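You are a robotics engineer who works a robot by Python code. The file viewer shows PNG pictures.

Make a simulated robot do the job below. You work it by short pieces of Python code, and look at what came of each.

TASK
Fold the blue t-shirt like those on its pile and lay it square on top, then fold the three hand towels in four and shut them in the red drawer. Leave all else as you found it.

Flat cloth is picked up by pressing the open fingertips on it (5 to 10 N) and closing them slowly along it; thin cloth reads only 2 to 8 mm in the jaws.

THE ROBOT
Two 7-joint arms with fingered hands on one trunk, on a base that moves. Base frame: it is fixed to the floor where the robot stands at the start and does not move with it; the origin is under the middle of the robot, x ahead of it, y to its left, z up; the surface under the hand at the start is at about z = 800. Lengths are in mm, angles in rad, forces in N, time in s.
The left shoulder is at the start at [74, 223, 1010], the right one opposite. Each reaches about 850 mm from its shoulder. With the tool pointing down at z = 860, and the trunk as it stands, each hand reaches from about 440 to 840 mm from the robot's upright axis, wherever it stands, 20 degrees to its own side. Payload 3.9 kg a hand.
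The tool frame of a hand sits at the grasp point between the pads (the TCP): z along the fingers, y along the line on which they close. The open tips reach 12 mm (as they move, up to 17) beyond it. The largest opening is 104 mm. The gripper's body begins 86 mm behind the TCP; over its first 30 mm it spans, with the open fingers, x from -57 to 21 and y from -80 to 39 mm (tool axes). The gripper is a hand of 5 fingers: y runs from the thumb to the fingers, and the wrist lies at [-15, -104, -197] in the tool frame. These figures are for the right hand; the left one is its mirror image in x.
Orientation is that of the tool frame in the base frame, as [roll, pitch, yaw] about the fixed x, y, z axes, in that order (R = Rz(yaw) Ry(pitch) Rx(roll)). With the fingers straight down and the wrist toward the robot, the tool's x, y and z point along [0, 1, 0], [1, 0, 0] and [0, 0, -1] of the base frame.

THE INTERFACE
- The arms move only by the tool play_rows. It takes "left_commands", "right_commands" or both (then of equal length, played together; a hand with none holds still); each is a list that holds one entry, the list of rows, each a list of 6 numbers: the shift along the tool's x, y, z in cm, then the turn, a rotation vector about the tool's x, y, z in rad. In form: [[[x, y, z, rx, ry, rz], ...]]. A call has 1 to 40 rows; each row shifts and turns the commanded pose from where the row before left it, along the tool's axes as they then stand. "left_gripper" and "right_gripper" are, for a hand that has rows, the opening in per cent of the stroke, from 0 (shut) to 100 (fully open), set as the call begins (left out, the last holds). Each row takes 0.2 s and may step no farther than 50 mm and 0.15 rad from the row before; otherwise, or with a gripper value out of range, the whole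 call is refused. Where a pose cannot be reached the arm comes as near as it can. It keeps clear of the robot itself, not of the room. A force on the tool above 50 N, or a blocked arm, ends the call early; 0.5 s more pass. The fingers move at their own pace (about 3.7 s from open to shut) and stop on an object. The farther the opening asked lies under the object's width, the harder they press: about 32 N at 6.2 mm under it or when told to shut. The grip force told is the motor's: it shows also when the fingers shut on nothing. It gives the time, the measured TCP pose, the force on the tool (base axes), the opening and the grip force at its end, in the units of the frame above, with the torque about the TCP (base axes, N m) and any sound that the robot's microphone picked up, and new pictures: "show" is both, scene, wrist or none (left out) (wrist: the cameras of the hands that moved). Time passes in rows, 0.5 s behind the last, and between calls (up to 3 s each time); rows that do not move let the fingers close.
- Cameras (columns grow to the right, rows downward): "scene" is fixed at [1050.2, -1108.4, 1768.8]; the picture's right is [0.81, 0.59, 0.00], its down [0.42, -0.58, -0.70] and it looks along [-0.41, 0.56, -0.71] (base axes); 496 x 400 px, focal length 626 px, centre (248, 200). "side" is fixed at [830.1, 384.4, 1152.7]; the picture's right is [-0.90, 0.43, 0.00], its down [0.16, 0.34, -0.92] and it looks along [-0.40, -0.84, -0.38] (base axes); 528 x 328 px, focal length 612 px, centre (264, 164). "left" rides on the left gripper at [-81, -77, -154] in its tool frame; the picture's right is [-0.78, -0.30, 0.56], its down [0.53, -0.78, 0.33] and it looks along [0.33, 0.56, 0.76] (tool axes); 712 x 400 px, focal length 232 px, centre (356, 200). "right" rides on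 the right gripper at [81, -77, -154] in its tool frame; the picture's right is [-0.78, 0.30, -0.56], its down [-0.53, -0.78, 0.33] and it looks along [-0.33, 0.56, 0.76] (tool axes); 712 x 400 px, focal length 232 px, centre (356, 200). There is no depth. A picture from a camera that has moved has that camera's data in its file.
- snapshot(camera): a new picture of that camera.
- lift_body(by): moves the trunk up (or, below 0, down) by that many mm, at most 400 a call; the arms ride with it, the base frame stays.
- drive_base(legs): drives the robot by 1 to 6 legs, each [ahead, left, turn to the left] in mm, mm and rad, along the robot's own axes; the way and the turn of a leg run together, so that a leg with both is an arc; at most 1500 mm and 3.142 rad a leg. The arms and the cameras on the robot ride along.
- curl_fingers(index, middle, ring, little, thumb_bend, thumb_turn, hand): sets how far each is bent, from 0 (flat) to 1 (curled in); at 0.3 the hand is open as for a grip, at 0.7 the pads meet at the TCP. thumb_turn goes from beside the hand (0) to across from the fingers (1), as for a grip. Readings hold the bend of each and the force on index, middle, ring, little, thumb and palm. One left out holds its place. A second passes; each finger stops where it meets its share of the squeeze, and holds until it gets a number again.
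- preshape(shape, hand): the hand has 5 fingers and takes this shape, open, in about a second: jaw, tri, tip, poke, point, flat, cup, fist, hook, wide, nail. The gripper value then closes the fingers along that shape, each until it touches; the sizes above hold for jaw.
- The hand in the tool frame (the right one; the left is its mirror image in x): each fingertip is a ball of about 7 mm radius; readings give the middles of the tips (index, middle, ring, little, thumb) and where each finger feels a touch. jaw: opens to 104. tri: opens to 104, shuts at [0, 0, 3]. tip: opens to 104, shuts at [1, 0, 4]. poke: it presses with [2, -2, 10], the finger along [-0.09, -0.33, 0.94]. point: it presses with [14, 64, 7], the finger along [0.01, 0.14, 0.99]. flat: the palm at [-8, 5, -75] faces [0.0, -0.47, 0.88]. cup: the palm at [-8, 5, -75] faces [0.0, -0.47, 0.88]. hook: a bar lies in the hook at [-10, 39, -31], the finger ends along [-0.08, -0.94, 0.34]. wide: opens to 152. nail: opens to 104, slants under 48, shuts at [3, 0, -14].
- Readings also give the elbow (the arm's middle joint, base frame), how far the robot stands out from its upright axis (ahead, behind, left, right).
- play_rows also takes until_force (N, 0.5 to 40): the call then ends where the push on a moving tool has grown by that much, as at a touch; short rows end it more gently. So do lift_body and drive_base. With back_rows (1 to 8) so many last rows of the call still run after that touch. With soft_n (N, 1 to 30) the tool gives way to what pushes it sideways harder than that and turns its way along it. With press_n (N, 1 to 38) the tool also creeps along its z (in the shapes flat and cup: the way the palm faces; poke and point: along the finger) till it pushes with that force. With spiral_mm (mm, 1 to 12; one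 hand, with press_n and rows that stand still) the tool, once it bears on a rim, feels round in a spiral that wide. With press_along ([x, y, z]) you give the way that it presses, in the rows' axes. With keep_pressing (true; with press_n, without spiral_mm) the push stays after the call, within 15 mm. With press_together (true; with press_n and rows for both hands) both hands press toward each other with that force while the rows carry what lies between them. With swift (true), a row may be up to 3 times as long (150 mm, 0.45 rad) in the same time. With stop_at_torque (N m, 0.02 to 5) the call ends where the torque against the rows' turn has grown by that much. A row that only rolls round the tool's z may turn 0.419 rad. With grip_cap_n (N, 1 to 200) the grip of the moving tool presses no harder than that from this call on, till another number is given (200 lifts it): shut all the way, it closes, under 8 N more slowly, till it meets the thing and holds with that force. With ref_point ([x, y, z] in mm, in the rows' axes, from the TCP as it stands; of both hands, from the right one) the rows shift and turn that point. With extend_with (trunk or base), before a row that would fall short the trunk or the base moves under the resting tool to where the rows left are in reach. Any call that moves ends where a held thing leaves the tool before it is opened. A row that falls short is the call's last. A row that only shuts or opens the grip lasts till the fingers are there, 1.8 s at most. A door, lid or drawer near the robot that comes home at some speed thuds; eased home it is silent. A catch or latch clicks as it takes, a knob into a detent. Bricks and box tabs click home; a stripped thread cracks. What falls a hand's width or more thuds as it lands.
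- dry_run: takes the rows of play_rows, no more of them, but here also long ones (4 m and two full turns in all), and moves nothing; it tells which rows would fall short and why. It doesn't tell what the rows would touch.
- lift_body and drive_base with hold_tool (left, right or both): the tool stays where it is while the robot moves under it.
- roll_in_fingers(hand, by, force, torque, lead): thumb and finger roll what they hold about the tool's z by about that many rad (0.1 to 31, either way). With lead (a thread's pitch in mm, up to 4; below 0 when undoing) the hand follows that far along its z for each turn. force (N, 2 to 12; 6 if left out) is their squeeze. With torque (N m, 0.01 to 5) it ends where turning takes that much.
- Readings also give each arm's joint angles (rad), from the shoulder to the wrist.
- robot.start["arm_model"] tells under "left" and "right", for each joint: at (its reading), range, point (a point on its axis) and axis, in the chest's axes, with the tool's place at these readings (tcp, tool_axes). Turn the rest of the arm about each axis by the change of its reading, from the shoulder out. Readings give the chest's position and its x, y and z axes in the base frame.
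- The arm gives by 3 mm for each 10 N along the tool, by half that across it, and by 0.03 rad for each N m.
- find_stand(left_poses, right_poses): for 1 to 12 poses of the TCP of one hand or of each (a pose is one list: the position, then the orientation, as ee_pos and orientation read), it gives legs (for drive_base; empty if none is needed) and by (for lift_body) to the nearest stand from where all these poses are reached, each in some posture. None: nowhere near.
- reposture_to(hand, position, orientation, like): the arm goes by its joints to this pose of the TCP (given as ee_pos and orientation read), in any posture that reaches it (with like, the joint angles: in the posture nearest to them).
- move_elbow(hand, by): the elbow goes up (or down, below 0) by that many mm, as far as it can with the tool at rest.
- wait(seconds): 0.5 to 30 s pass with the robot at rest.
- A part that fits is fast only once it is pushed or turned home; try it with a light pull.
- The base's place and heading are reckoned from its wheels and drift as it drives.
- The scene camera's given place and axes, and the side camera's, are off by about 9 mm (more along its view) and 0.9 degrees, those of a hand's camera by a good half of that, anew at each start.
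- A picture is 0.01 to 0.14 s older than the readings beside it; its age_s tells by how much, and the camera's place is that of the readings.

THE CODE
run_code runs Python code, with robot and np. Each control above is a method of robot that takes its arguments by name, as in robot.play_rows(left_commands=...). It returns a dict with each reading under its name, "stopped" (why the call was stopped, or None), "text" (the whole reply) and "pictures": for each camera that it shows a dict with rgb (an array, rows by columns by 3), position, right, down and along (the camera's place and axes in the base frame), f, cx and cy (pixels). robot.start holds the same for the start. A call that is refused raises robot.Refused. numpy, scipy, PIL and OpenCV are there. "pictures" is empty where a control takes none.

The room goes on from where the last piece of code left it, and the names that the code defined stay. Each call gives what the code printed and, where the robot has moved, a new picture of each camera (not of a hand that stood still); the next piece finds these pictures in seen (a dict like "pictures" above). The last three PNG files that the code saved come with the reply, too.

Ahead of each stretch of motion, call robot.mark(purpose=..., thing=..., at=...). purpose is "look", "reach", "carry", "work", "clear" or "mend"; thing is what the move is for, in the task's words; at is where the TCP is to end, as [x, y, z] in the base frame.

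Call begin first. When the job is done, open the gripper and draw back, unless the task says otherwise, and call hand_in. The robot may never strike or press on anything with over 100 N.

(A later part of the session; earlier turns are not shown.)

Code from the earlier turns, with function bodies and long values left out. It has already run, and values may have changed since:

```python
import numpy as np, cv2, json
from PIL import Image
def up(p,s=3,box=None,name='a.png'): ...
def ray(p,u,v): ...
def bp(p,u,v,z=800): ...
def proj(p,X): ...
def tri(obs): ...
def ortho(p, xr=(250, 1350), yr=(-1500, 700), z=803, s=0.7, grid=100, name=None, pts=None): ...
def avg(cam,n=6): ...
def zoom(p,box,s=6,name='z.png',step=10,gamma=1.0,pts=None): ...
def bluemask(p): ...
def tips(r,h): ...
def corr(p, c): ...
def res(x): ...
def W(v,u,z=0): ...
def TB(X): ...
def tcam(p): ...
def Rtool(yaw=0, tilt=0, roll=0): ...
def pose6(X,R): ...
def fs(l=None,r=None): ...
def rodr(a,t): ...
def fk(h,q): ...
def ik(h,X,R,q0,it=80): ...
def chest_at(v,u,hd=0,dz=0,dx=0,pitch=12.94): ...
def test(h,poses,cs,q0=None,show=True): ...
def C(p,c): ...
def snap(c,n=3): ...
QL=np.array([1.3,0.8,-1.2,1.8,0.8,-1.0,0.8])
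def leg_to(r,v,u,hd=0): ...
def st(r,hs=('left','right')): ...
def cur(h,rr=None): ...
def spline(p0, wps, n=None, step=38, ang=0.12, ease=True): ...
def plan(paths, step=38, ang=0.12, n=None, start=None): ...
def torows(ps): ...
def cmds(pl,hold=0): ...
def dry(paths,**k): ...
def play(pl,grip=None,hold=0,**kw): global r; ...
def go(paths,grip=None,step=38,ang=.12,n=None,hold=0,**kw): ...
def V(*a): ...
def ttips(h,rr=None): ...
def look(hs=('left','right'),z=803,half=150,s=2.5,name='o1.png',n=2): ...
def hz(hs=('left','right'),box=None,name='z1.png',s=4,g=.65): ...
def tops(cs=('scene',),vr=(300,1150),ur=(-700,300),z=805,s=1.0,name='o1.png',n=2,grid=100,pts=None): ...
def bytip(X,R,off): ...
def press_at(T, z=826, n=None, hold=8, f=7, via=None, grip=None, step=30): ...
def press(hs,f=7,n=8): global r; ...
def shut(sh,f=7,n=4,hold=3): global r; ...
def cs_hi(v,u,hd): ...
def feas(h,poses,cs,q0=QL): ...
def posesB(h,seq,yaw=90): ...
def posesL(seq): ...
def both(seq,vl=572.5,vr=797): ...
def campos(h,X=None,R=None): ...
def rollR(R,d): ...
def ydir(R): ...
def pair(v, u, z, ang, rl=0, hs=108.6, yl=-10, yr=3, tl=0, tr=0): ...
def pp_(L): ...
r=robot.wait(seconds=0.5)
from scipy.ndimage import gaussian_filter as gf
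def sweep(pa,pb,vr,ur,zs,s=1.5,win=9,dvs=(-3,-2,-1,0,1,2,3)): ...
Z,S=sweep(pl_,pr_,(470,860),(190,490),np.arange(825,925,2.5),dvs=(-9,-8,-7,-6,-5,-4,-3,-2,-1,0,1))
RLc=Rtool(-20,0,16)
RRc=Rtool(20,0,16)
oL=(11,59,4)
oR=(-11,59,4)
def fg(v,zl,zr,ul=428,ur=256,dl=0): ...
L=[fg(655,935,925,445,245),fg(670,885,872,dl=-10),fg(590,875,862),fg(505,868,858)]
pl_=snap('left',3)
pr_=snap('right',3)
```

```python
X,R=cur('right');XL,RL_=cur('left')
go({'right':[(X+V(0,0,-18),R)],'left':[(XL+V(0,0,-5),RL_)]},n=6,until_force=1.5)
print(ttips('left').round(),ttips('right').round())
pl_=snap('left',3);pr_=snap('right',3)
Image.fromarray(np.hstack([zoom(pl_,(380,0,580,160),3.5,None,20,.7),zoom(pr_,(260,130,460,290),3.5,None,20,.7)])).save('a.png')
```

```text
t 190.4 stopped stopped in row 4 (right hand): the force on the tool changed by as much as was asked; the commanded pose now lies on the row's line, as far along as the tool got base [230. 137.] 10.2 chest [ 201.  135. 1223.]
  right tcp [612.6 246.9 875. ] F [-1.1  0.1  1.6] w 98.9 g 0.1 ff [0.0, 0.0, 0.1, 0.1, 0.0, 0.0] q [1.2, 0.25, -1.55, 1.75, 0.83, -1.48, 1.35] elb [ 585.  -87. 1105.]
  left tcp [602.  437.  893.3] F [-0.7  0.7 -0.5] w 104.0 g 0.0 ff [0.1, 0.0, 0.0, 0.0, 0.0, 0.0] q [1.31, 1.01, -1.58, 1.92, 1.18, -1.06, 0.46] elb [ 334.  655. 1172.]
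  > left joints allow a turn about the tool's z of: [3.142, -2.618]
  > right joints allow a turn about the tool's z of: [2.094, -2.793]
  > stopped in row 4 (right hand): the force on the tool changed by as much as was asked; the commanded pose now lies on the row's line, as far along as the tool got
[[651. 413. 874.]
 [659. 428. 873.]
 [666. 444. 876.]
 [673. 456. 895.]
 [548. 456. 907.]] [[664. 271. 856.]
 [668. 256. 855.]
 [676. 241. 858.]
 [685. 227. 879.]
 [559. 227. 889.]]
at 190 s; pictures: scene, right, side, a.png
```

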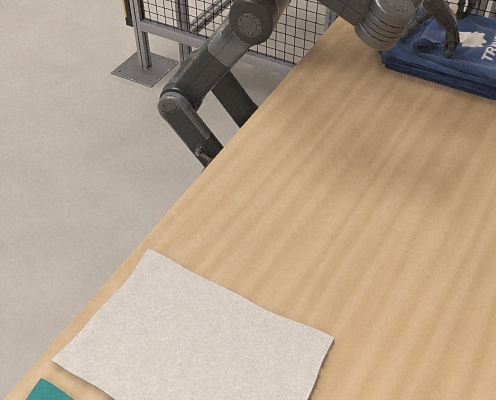

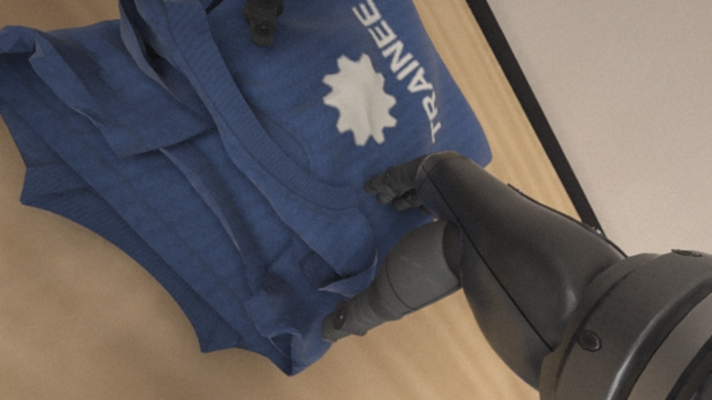

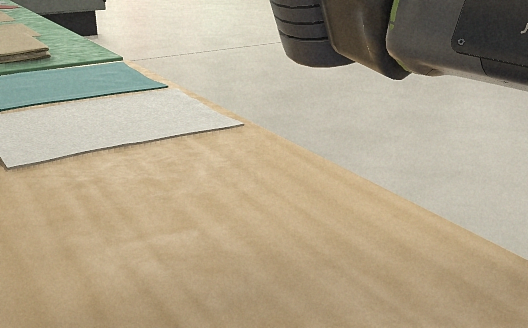

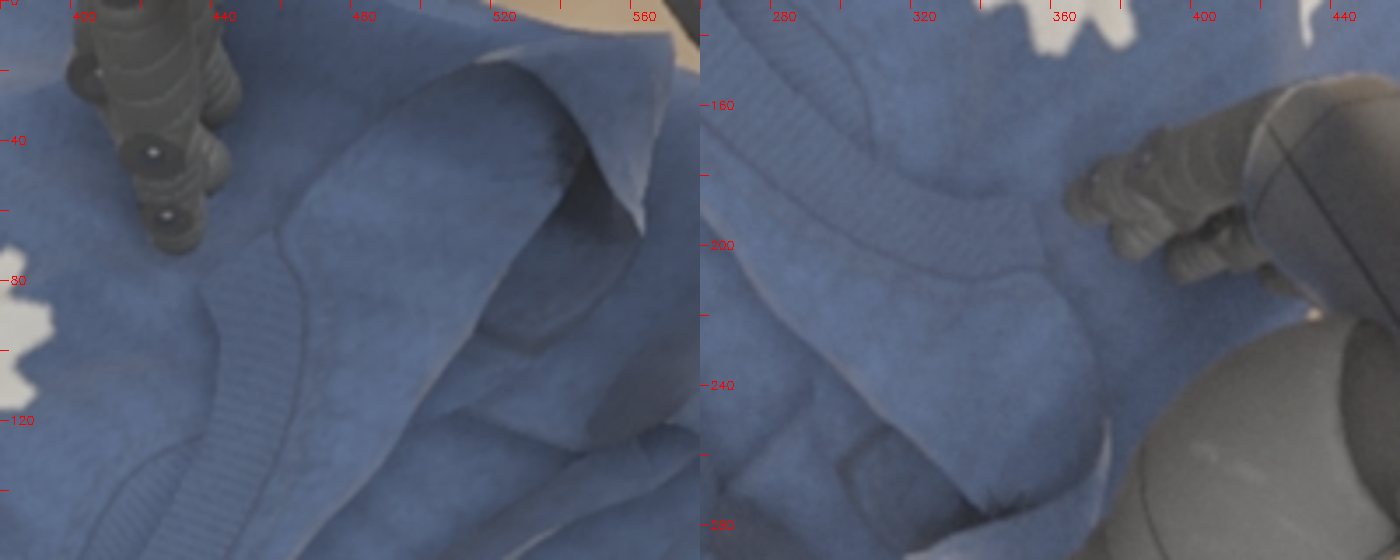

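```python
robot.mark(purpose='mend',thing='blue t-shirt',at=W(460,247,880).round().tolist())
go(pp_([fg(645,872,857.5,dl=-10),fg(585,870,859,dl=-10)]),n=7)
print(ttips('left').round(),ttips('right').round())
pl_=snap('left',3);pr_=snap('right',3)
Image.fromarray(np.vstack([zoom(pl_,(200,0,712,400),1.8,None,50,.7),zoom(pr_,(0,0,512,400),1.8,None,50,.7)])).save('a.png')
```

```text
t 192.5 stopped None base [230. 137.] 10.2 chest [ 201.  136. 1223.]
  left tcp [517.7 436.7 890.5] F [ 0.   0.2 -0.1] w 104.0 g 0.0 ff [0.0, 0.0, 0.0, 0.1, 0.0, 0.1] q [1.24, 1.21, -1.6, 2.21, 1.06, -1.05, 0.58] elb [ 273.  677. 1177.]
  right tcp [527.5 247.  879.2] F [-0.8  0.  -0.3] w 96.8 g 0.1 ff [0.0, 0.0, 0.0, 0.0, 0.0, 0.1] q [1.16, 0.2, -1.6, 1.96, 0.78, -1.63, 1.56] elb [ 578.  -73. 1090.]
  > left joints allow a turn about the tool's z of: [3.491, -2.269]
  > right joints allow a turn about the tool's z of: [1.745, -4.014]
[[567. 413. 871.]
 [574. 428. 871.]
 [582. 443. 873.]
 [589. 456. 892.]
 [464. 455. 904.]] [[578. 271. 859.]
 [583. 256. 859.]
 [590. 242. 862.]
 [600. 228. 882.]
 [473. 227. 895.]]
at 197 s; pictures: scene, right, left, side, a.png
```

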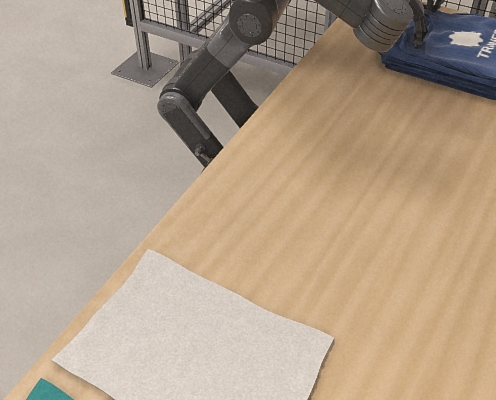

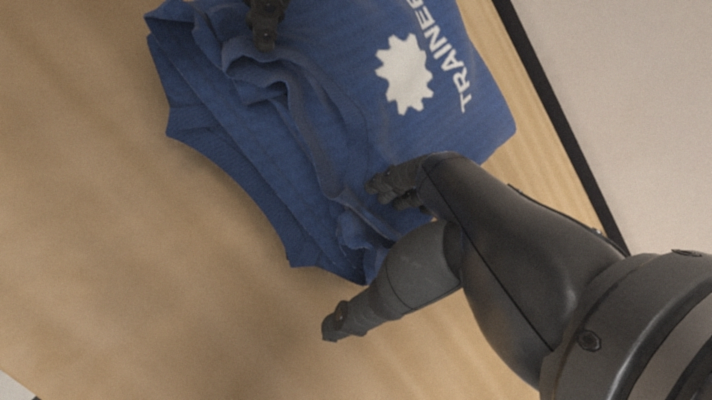

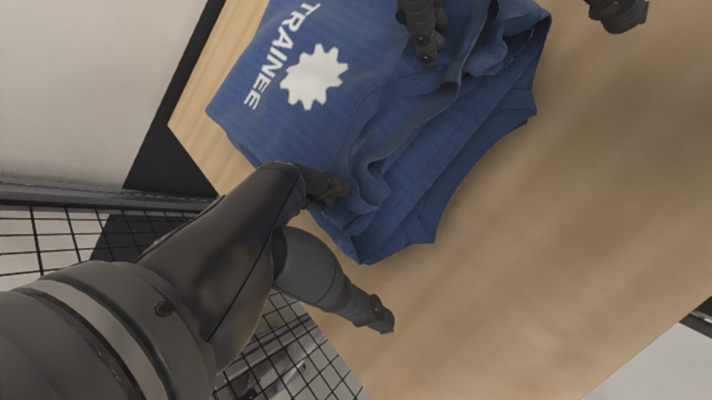

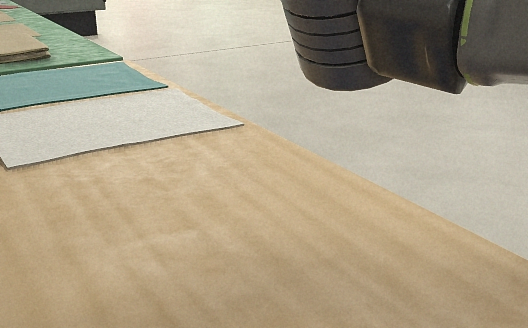

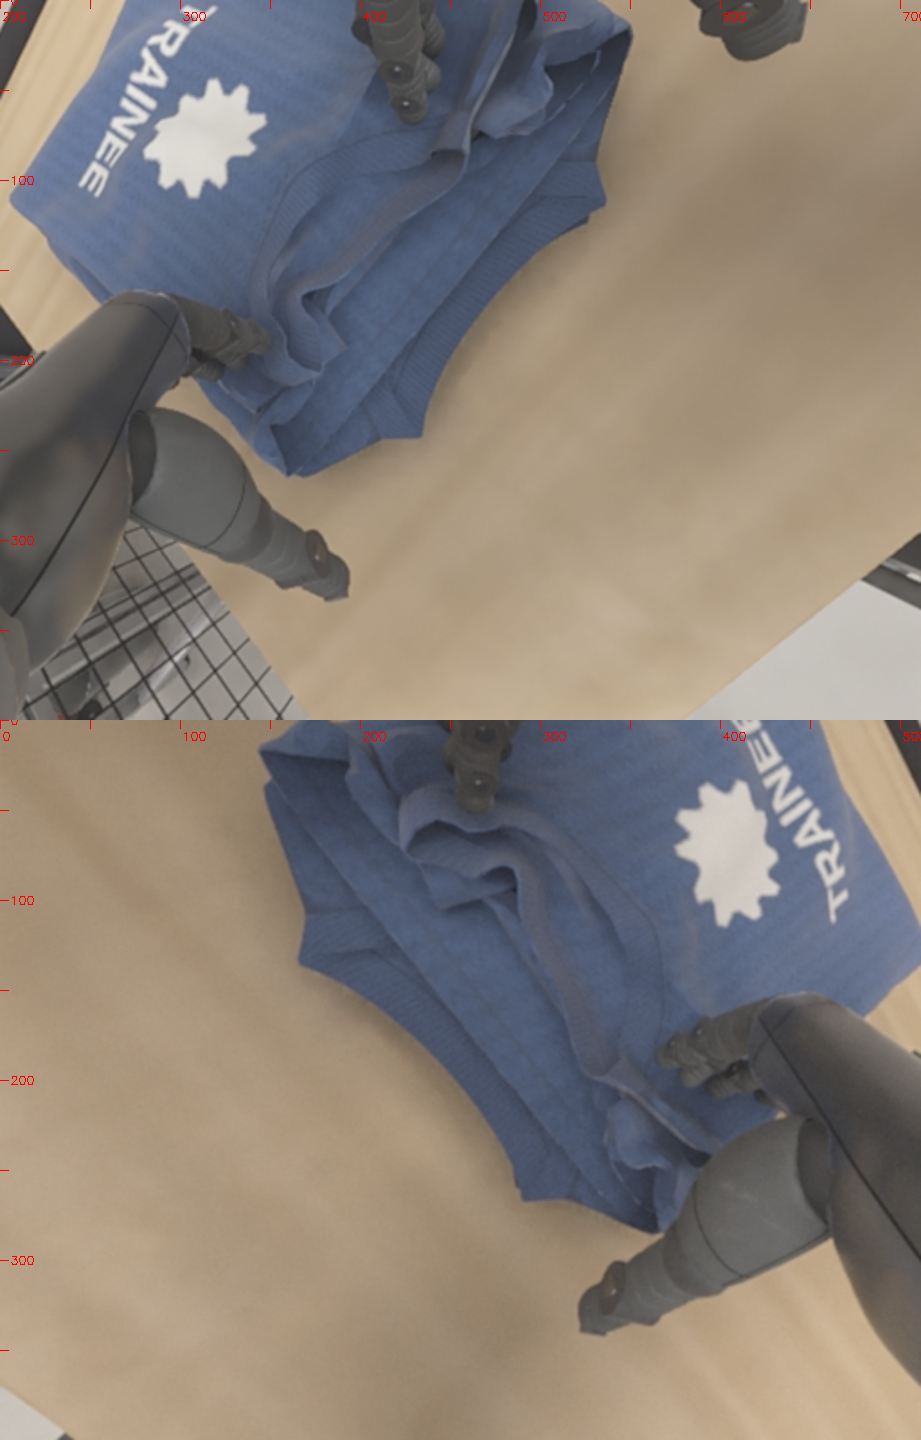

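```python
go(pp_([fg(550,864,859,dl=-10,ul=424),fg(520,858,856,dl=-5,ul=420,ur=258)]),n=6,until_force=3)
print(ttips('left').round(),ttips('right').round())
pl_=snap('left',3);pr_=snap('right',3)
Image.fromarray(np.vstack([zoom(pl_,(200,0,560,250),2.8,None,50,.7),zoom(pr_,(150,0,510,250),2.8,None,50,.7)])).save('a.png')
a=ortho(pl_,(450,880),(170,510),855,2.0,50);b=ortho(pr_,(450,880),(170,510),855,2.0,50)
Image.fromarray((255*(np.hstack([a,b])/255.)**.7).astype('uint8')).save('c.png')
```

```text
t 202.8 stopped None base [230. 137.] 10.2 chest [ 200.  136. 1223.]
  left tcp [460.1 429.1 877.3] F [-0.7  0.7 -0.4] w 103.7 g 0.0 ff [0.0, 0.0, 0.0, 0.1, 0.0, 0.0] q [1.14, 1.31, -1.63, 2.38, 0.89, -1.03, 0.69] elb [ 237.  683. 1178.]
  right tcp [463.8 248.8 876. ] F [-0.9 -0.1  0.1] w 96.8 g 0.1 ff [0.0, 0.1, 0.0, 0.0, 0.1, 0.0] q [1.1, 0.13, -1.64, 2.08, 0.72, -1.74, 1.71] elb [ 567.  -50. 1069.]
  > left joints allow a turn about the tool's z of: [3.84, -1.92]
  > right joints allow a turn about the tool's z of: [1.396, -4.363]
[[509. 405. 858.]
 [517. 420. 857.]
 [524. 436. 860.]
 [531. 449. 879.]
 [406. 448. 891.]] [[514. 273. 856.]
 [519. 258. 856.]
 [527. 243. 859.]
 [536. 229. 879.]
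 [410. 229. 892.]]
at 207 s; pictures: scene, right, left, side, a.png, c.png
```

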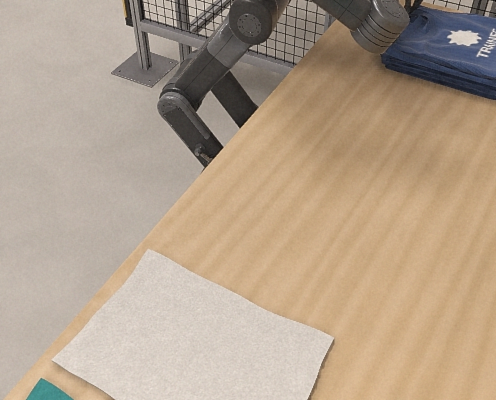

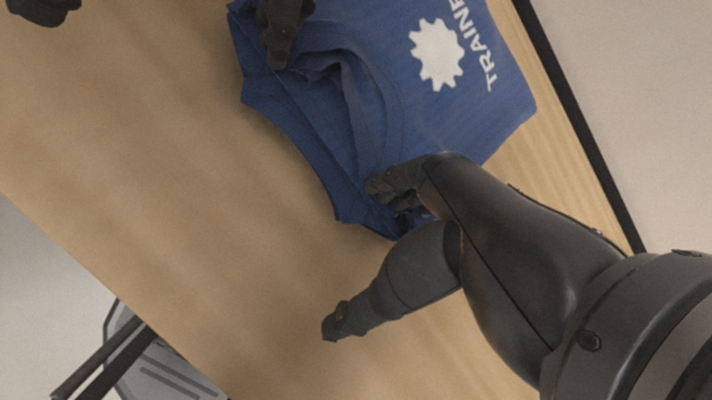

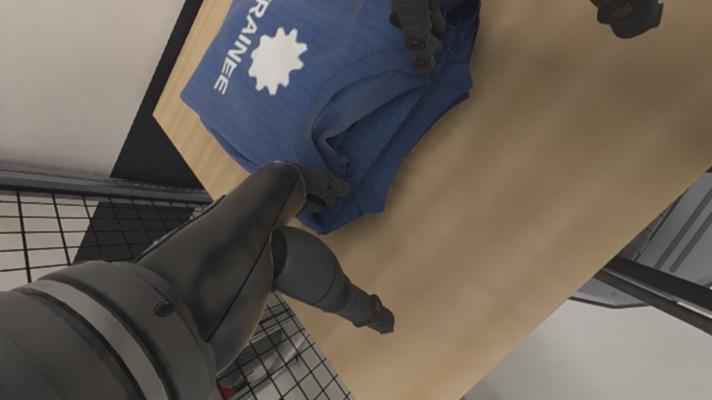

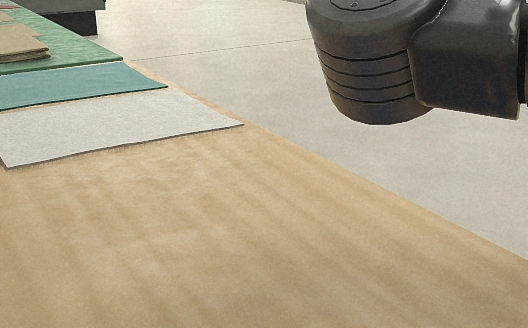

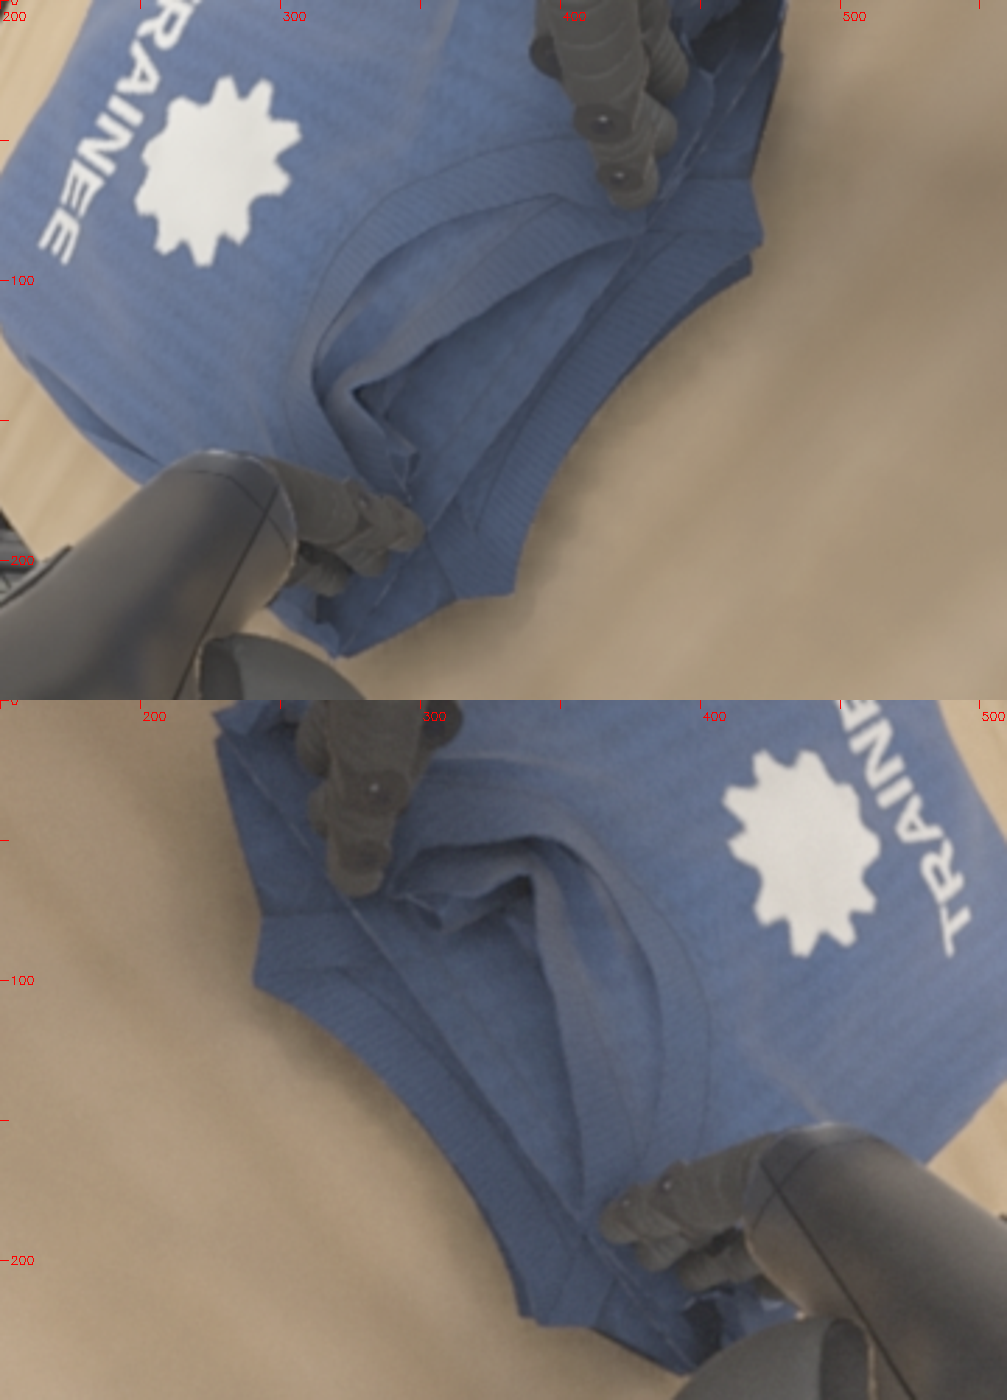

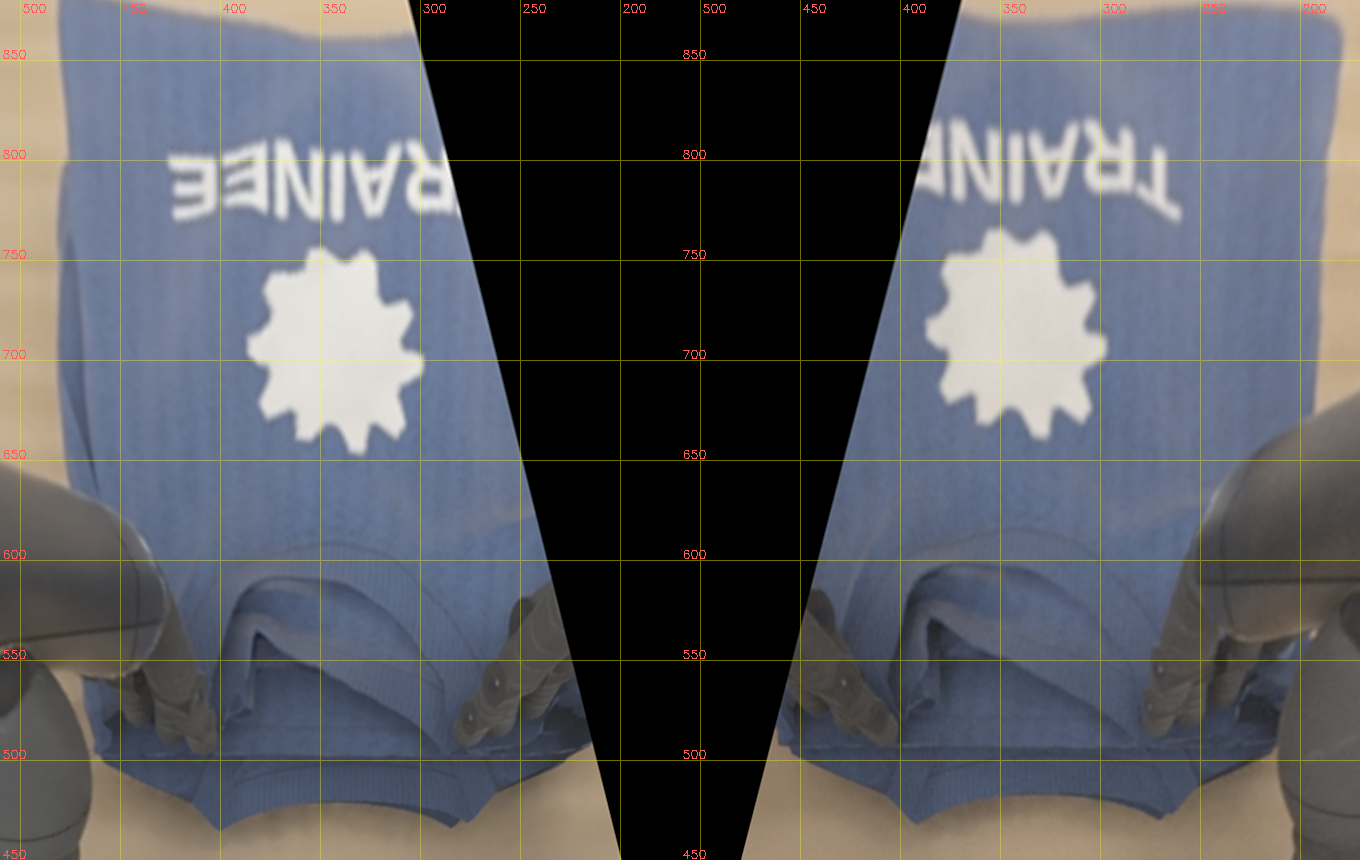

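```python
robot.mark(purpose='work',thing='blue t-shirt',at=W(470,247,877).round().tolist())
go(pp_([fg(523,874,870,ul=422,ur=257),fg(543,874,870,ul=426,ur=256),fg(548,860,858,ul=426,ur=256)]),n=6)
press(['left','right'],2.5,6)
print(ttips('left').round(),ttips('right').round())
pl_=snap('left',3);pr_=snap('right',3)
Image.fromarray(np.vstack([zoom(pl_,(200,0,560,250),2.8,None,50,.7),zoom(pr_,(150,0,510,250),2.8,None,50,.7)])).save('a.png')
```

```text
t 210.1 stopped None base [230. 137.] 10.2 chest [ 200.  136. 1224.]
  left tcp [492.2 434.5 879.8] F [-0.5  0.8  0.4] w 103.7 g 0.0 ff [0.0, 0.1, 0.0, 0.0, 0.0, 0.0] q [1.2, 1.25, -1.64, 2.28, 0.97, -1.03, 0.64] elb [ 258.  680. 1177.]
  right tcp [492.1 247.7 877.7] F [-0.9  0.6 -0.3] w 96.8 g 0.0 ff [0.1, 0.0, 0.0, 0.0, 0.1, 0.1] q [1.13, 0.17, -1.62, 2.04, 0.74, -1.69, 1.65] elb [ 573.  -62. 1079.]
  > left joints allow a turn about the tool's z of: [3.665, -2.094]
  > right joints allow a turn about the tool's z of: [1.745, -4.189]
t 212.1 stopped None base [230. 137.] 10.2 chest [ 200.  135. 1224.]
  left tcp [490.5 434.6 876.3] F [-0.3  0.   1.8] w 104.0 g 0.1 ff [0.0, 0.1, 0.0, 0.0, 0.1, 0.1] q [1.19, 1.25, -1.64, 2.28, 0.96, -1.02, 0.64] elb [ 256.  680. 1177.]
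  right tcp [491.  246.9 873.7] F [-0.1  0.4  1.6] w 96.6 g 0.1 ff [0.0, 0.0, 0.0, 0.0, 0.0, 0.0] q [1.12, 0.17, -1.63, 2.04, 0.73, -1.69, 1.66] elb [ 572.  -63. 1077.]
  > left joints allow a turn about the tool's z of: [3.665, -2.094]
  > right joints allow a turn about the tool's z of: [1.396, -4.189]
[[540. 411. 857.]
 [547. 426. 857.]
 [555. 441. 860.]
 [561. 454. 879.]
 [436. 453. 890.]] [[542. 271. 855.]
 [547. 256. 854.]
 [554. 241. 857.]
 [563. 227. 877.]
 [436. 227. 889.]]
at 217 s; pictures: scene, right, left, side, a.png
```

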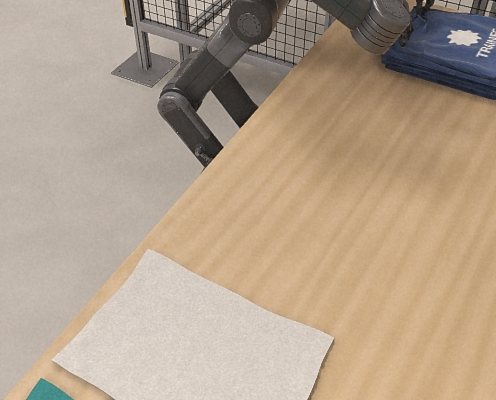

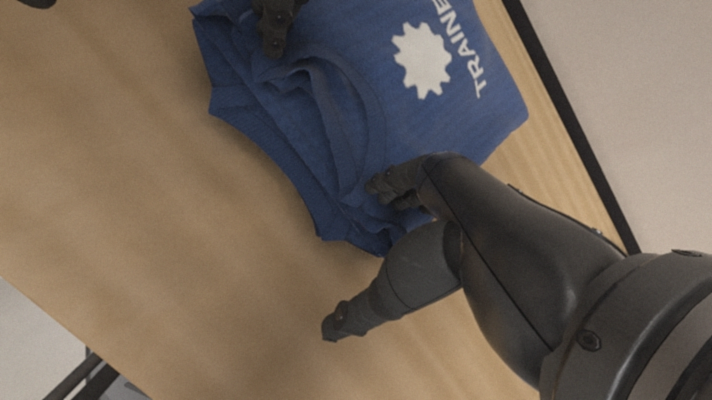

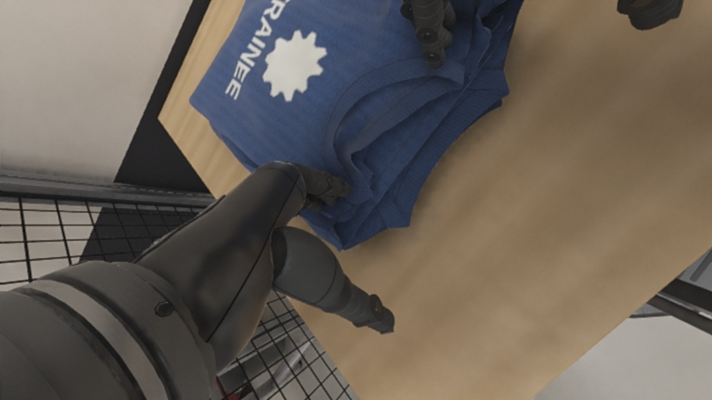

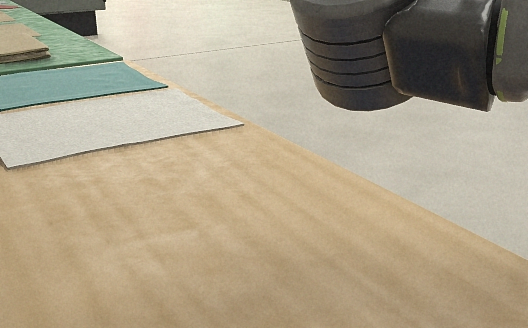

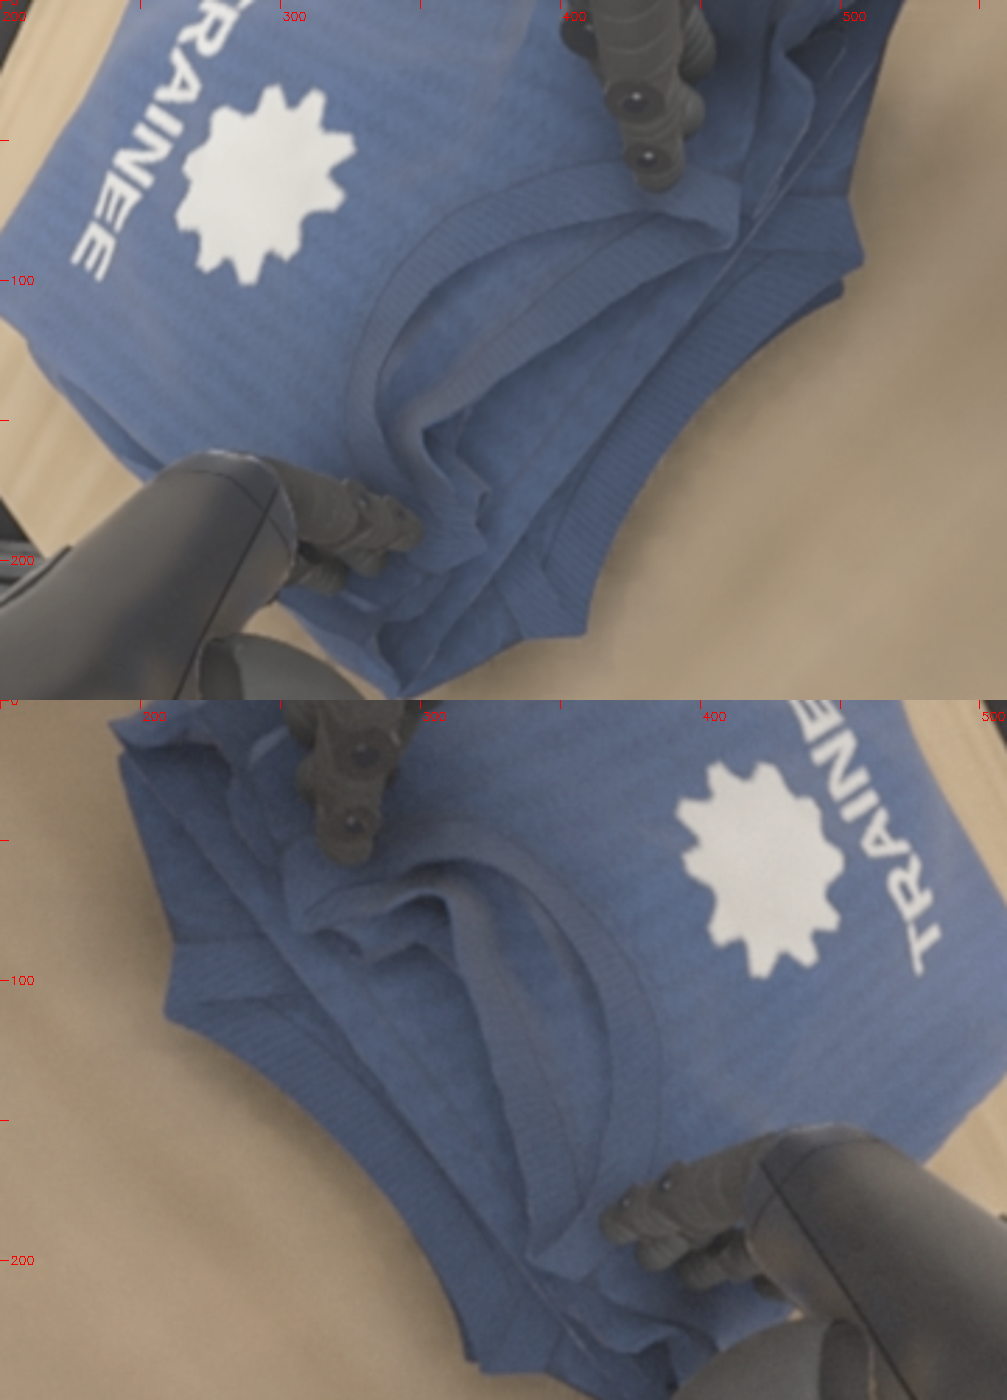

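```python
XL,RL_=cur('left');XR,RR_=cur('right')
go({'left':[(XL+V(-22,7,0),RL_)],'right':[(XR+V(-20,-2,0),RR_)]},n=5,press_n=2)
pl_=snap('left',3);pr_=snap('right',3)
Image.fromarray(np.vstack([zoom(pl_,(200,0,560,250),2.8,None,50,.7),zoom(pr_,(150,0,510,250),2.8,None,50,.7)])).save('a.png')
a=ortho(pl_,(450,880),(170,510),855,2.0,50);b=ortho(pr_,(450,880),(170,510),855,2.0,50)
Image.fromarray((255*(np.hstack([a,b])/255.)**.7).astype('uint8')).save('c.png')
```

```text
t 220.1 stopped None base [230. 137.] 10.2 chest [ 200.  135. 1224.]
  left tcp [468.5 442.1 875.8] F [0.5 0.4 0.2] w 103.7 g 0.1 ff [0.0, 0.0, 0.0, 0.0, 0.1, 0.0] q [1.17, 1.32, -1.65, 2.34, 0.93, -1.0, 0.64] elb [ 235.  684. 1183.]
  right tcp [471.6 244.6 874.2] F [0.4 0.3 1.2] w 96.8 g 0.1 ff [0.1, 0.0, 0.1, 0.0, 0.0, 0.0] q [1.1, 0.15, -1.64, 2.08, 0.71, -1.73, 1.7] elb [ 568.  -58. 1070.]
  > left joints allow a turn about the tool's z of: [3.665, -2.094]
  > right joints allow a turn about the tool's z of: [1.396, -4.363]
at 225 s; pictures: scene, right, left, side, a.png, c.png
```

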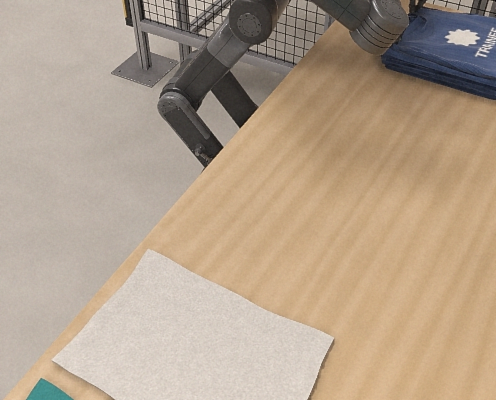

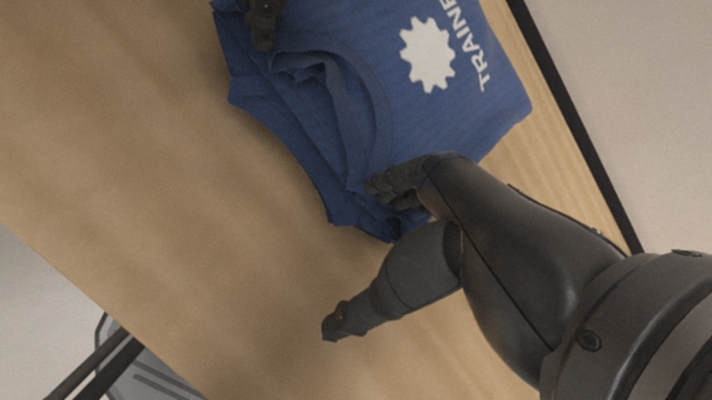

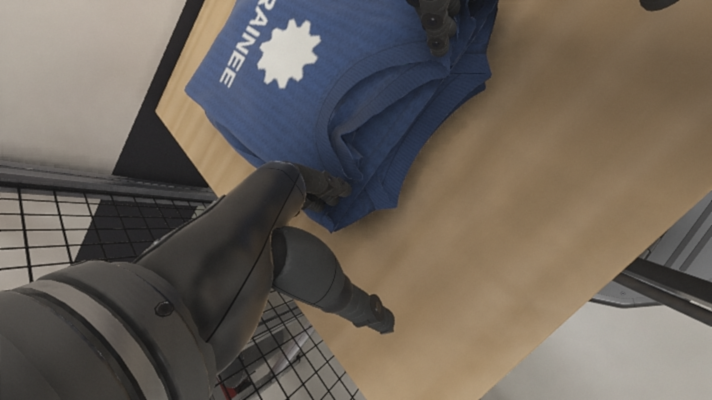

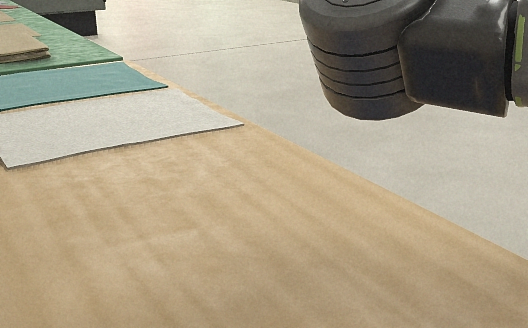

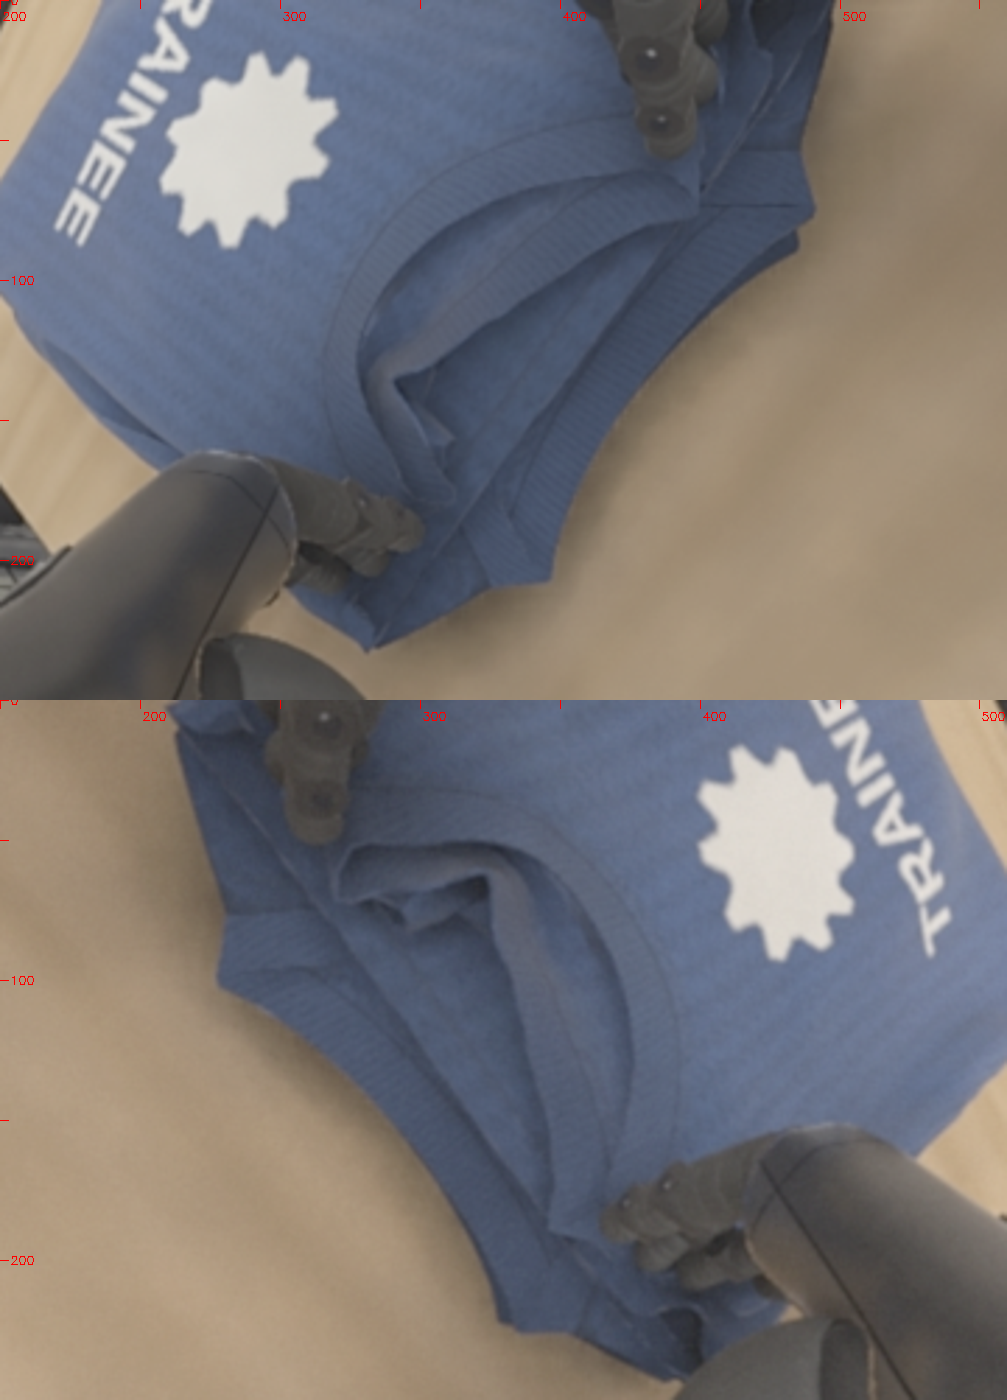

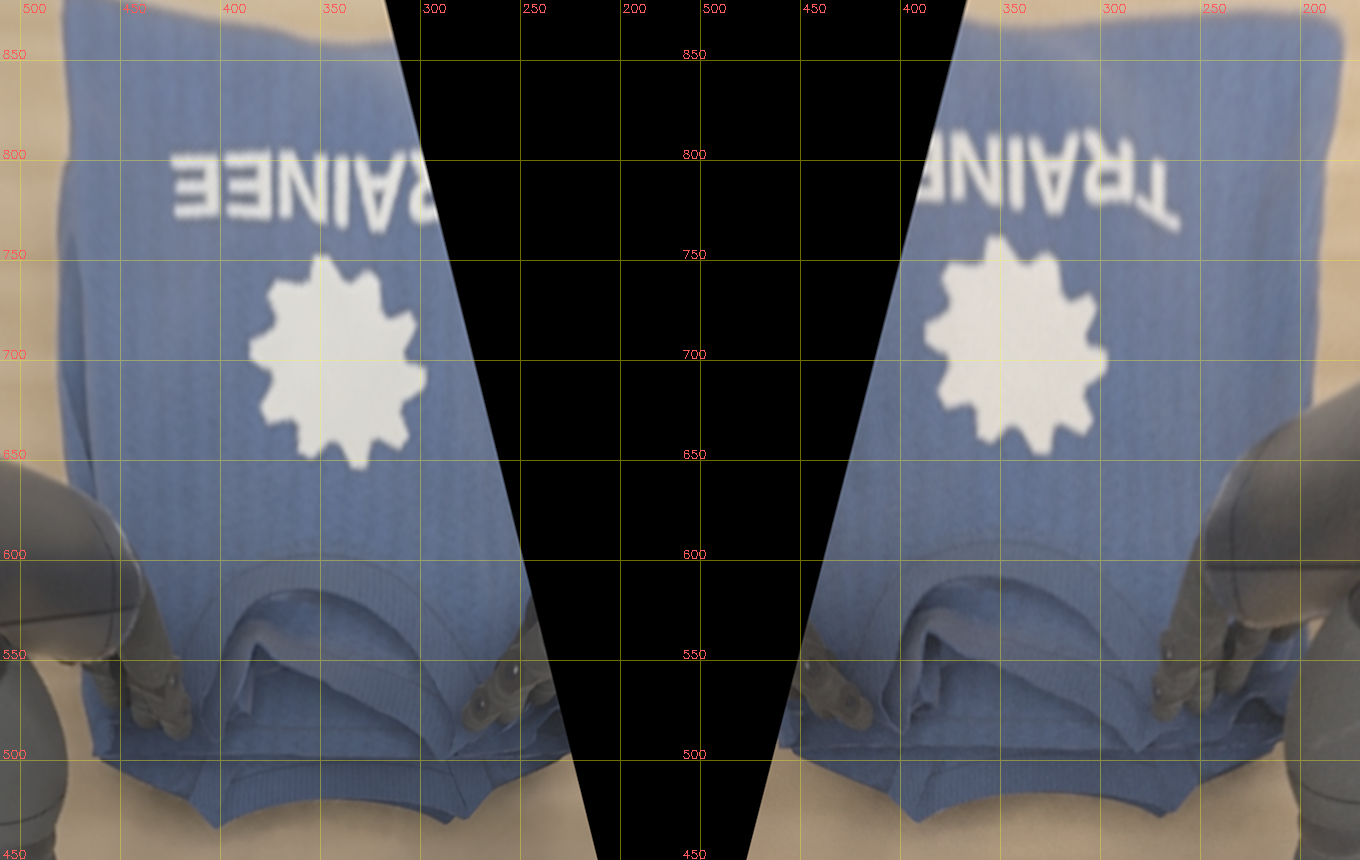

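```python
print([l for l in r['text'].split('\n') if l.startswith(('stands','trunk','chest'))])
print(QL)
am=robot.start['arm_model']
print([np.round(j['range'],2).tolist() for j in am['left']['joints']] if 'joints' in am['left'] else am['left'].keys())
ps=snap('scene',4);pd=snap('side',4)
for nm,p,px in [('white NL',ps,(148,249)),('white FL',ps,(334,338)),('white NR',ps,(52,360)),('teal NL',ps,(41,378))]:
    print(nm,bp(p,*px,803).round())
```

```text
['trunk travel left (down, up): [-338.0, 54.0]', 'stands out: [380.0, 340.0, 600.0, 320.0]', 'chest position: [181.5, 159.5, 1223.5]', 'chest axes: [[0.9546, 0.2977, -0.012], [-0.2977, 0.9547, -0.0017], [0.011, 0.0052, 0.9999]]']
[ 1.3  0.8 -1.2  1.8  0.8 -1.   0.8]
dict_keys(['at', 'range', 'point', 'axis', 'slides', 'tcp', 'tool_axes'])
white NL [ 336. -629.  803.]
white FL [ 741. -638.  803.]
white NR [ 335. -911.  803.]
teal NL [ 342. -945.  803.]
at 231 s; pictures: none, as the robot has not moved
```

```python
def onplane(p,px,P0,nrm):
    d=ray(p,*px);o=np.array(p['position']);return o+d*((P0-o)@nrm)/(d@nrm)
hd=np.radians(10.2);fw=V(np.cos(hd),np.sin(hd),0);lf=V(-np.sin(hd),np.cos(hd),0);B=V(230,137,0)
for lat in (-60,-100,-140):
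    print(lat,[(nm,round((X-B)@fw),round(X[2])) for nm,px in [('hip',(248,22)),('knee',(177,105)),('ankle',(208,158)),('thighfront',(225,80)),('hipfront',(275,25)),('hipbot',(250,45))] for X in [onplane(ps,px,B+lf*lat,lf)]])
zoom(ps,(130,0,330,190),5,'a.png',10,.6)
pr_=snap('right',4);zoom(pr_,(0,0,712,400),1.8,'b.png',50,.7)
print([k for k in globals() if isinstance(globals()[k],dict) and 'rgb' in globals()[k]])
```

```text
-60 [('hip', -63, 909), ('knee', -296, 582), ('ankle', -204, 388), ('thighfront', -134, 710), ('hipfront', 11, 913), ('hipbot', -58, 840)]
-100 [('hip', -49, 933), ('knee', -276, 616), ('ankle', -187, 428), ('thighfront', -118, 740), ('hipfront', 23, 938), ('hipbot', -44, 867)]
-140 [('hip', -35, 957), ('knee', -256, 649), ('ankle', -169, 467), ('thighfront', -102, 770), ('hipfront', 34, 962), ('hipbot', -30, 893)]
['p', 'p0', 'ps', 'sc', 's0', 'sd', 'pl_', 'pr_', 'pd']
at 235 s; pictures: a.png, b.png
```

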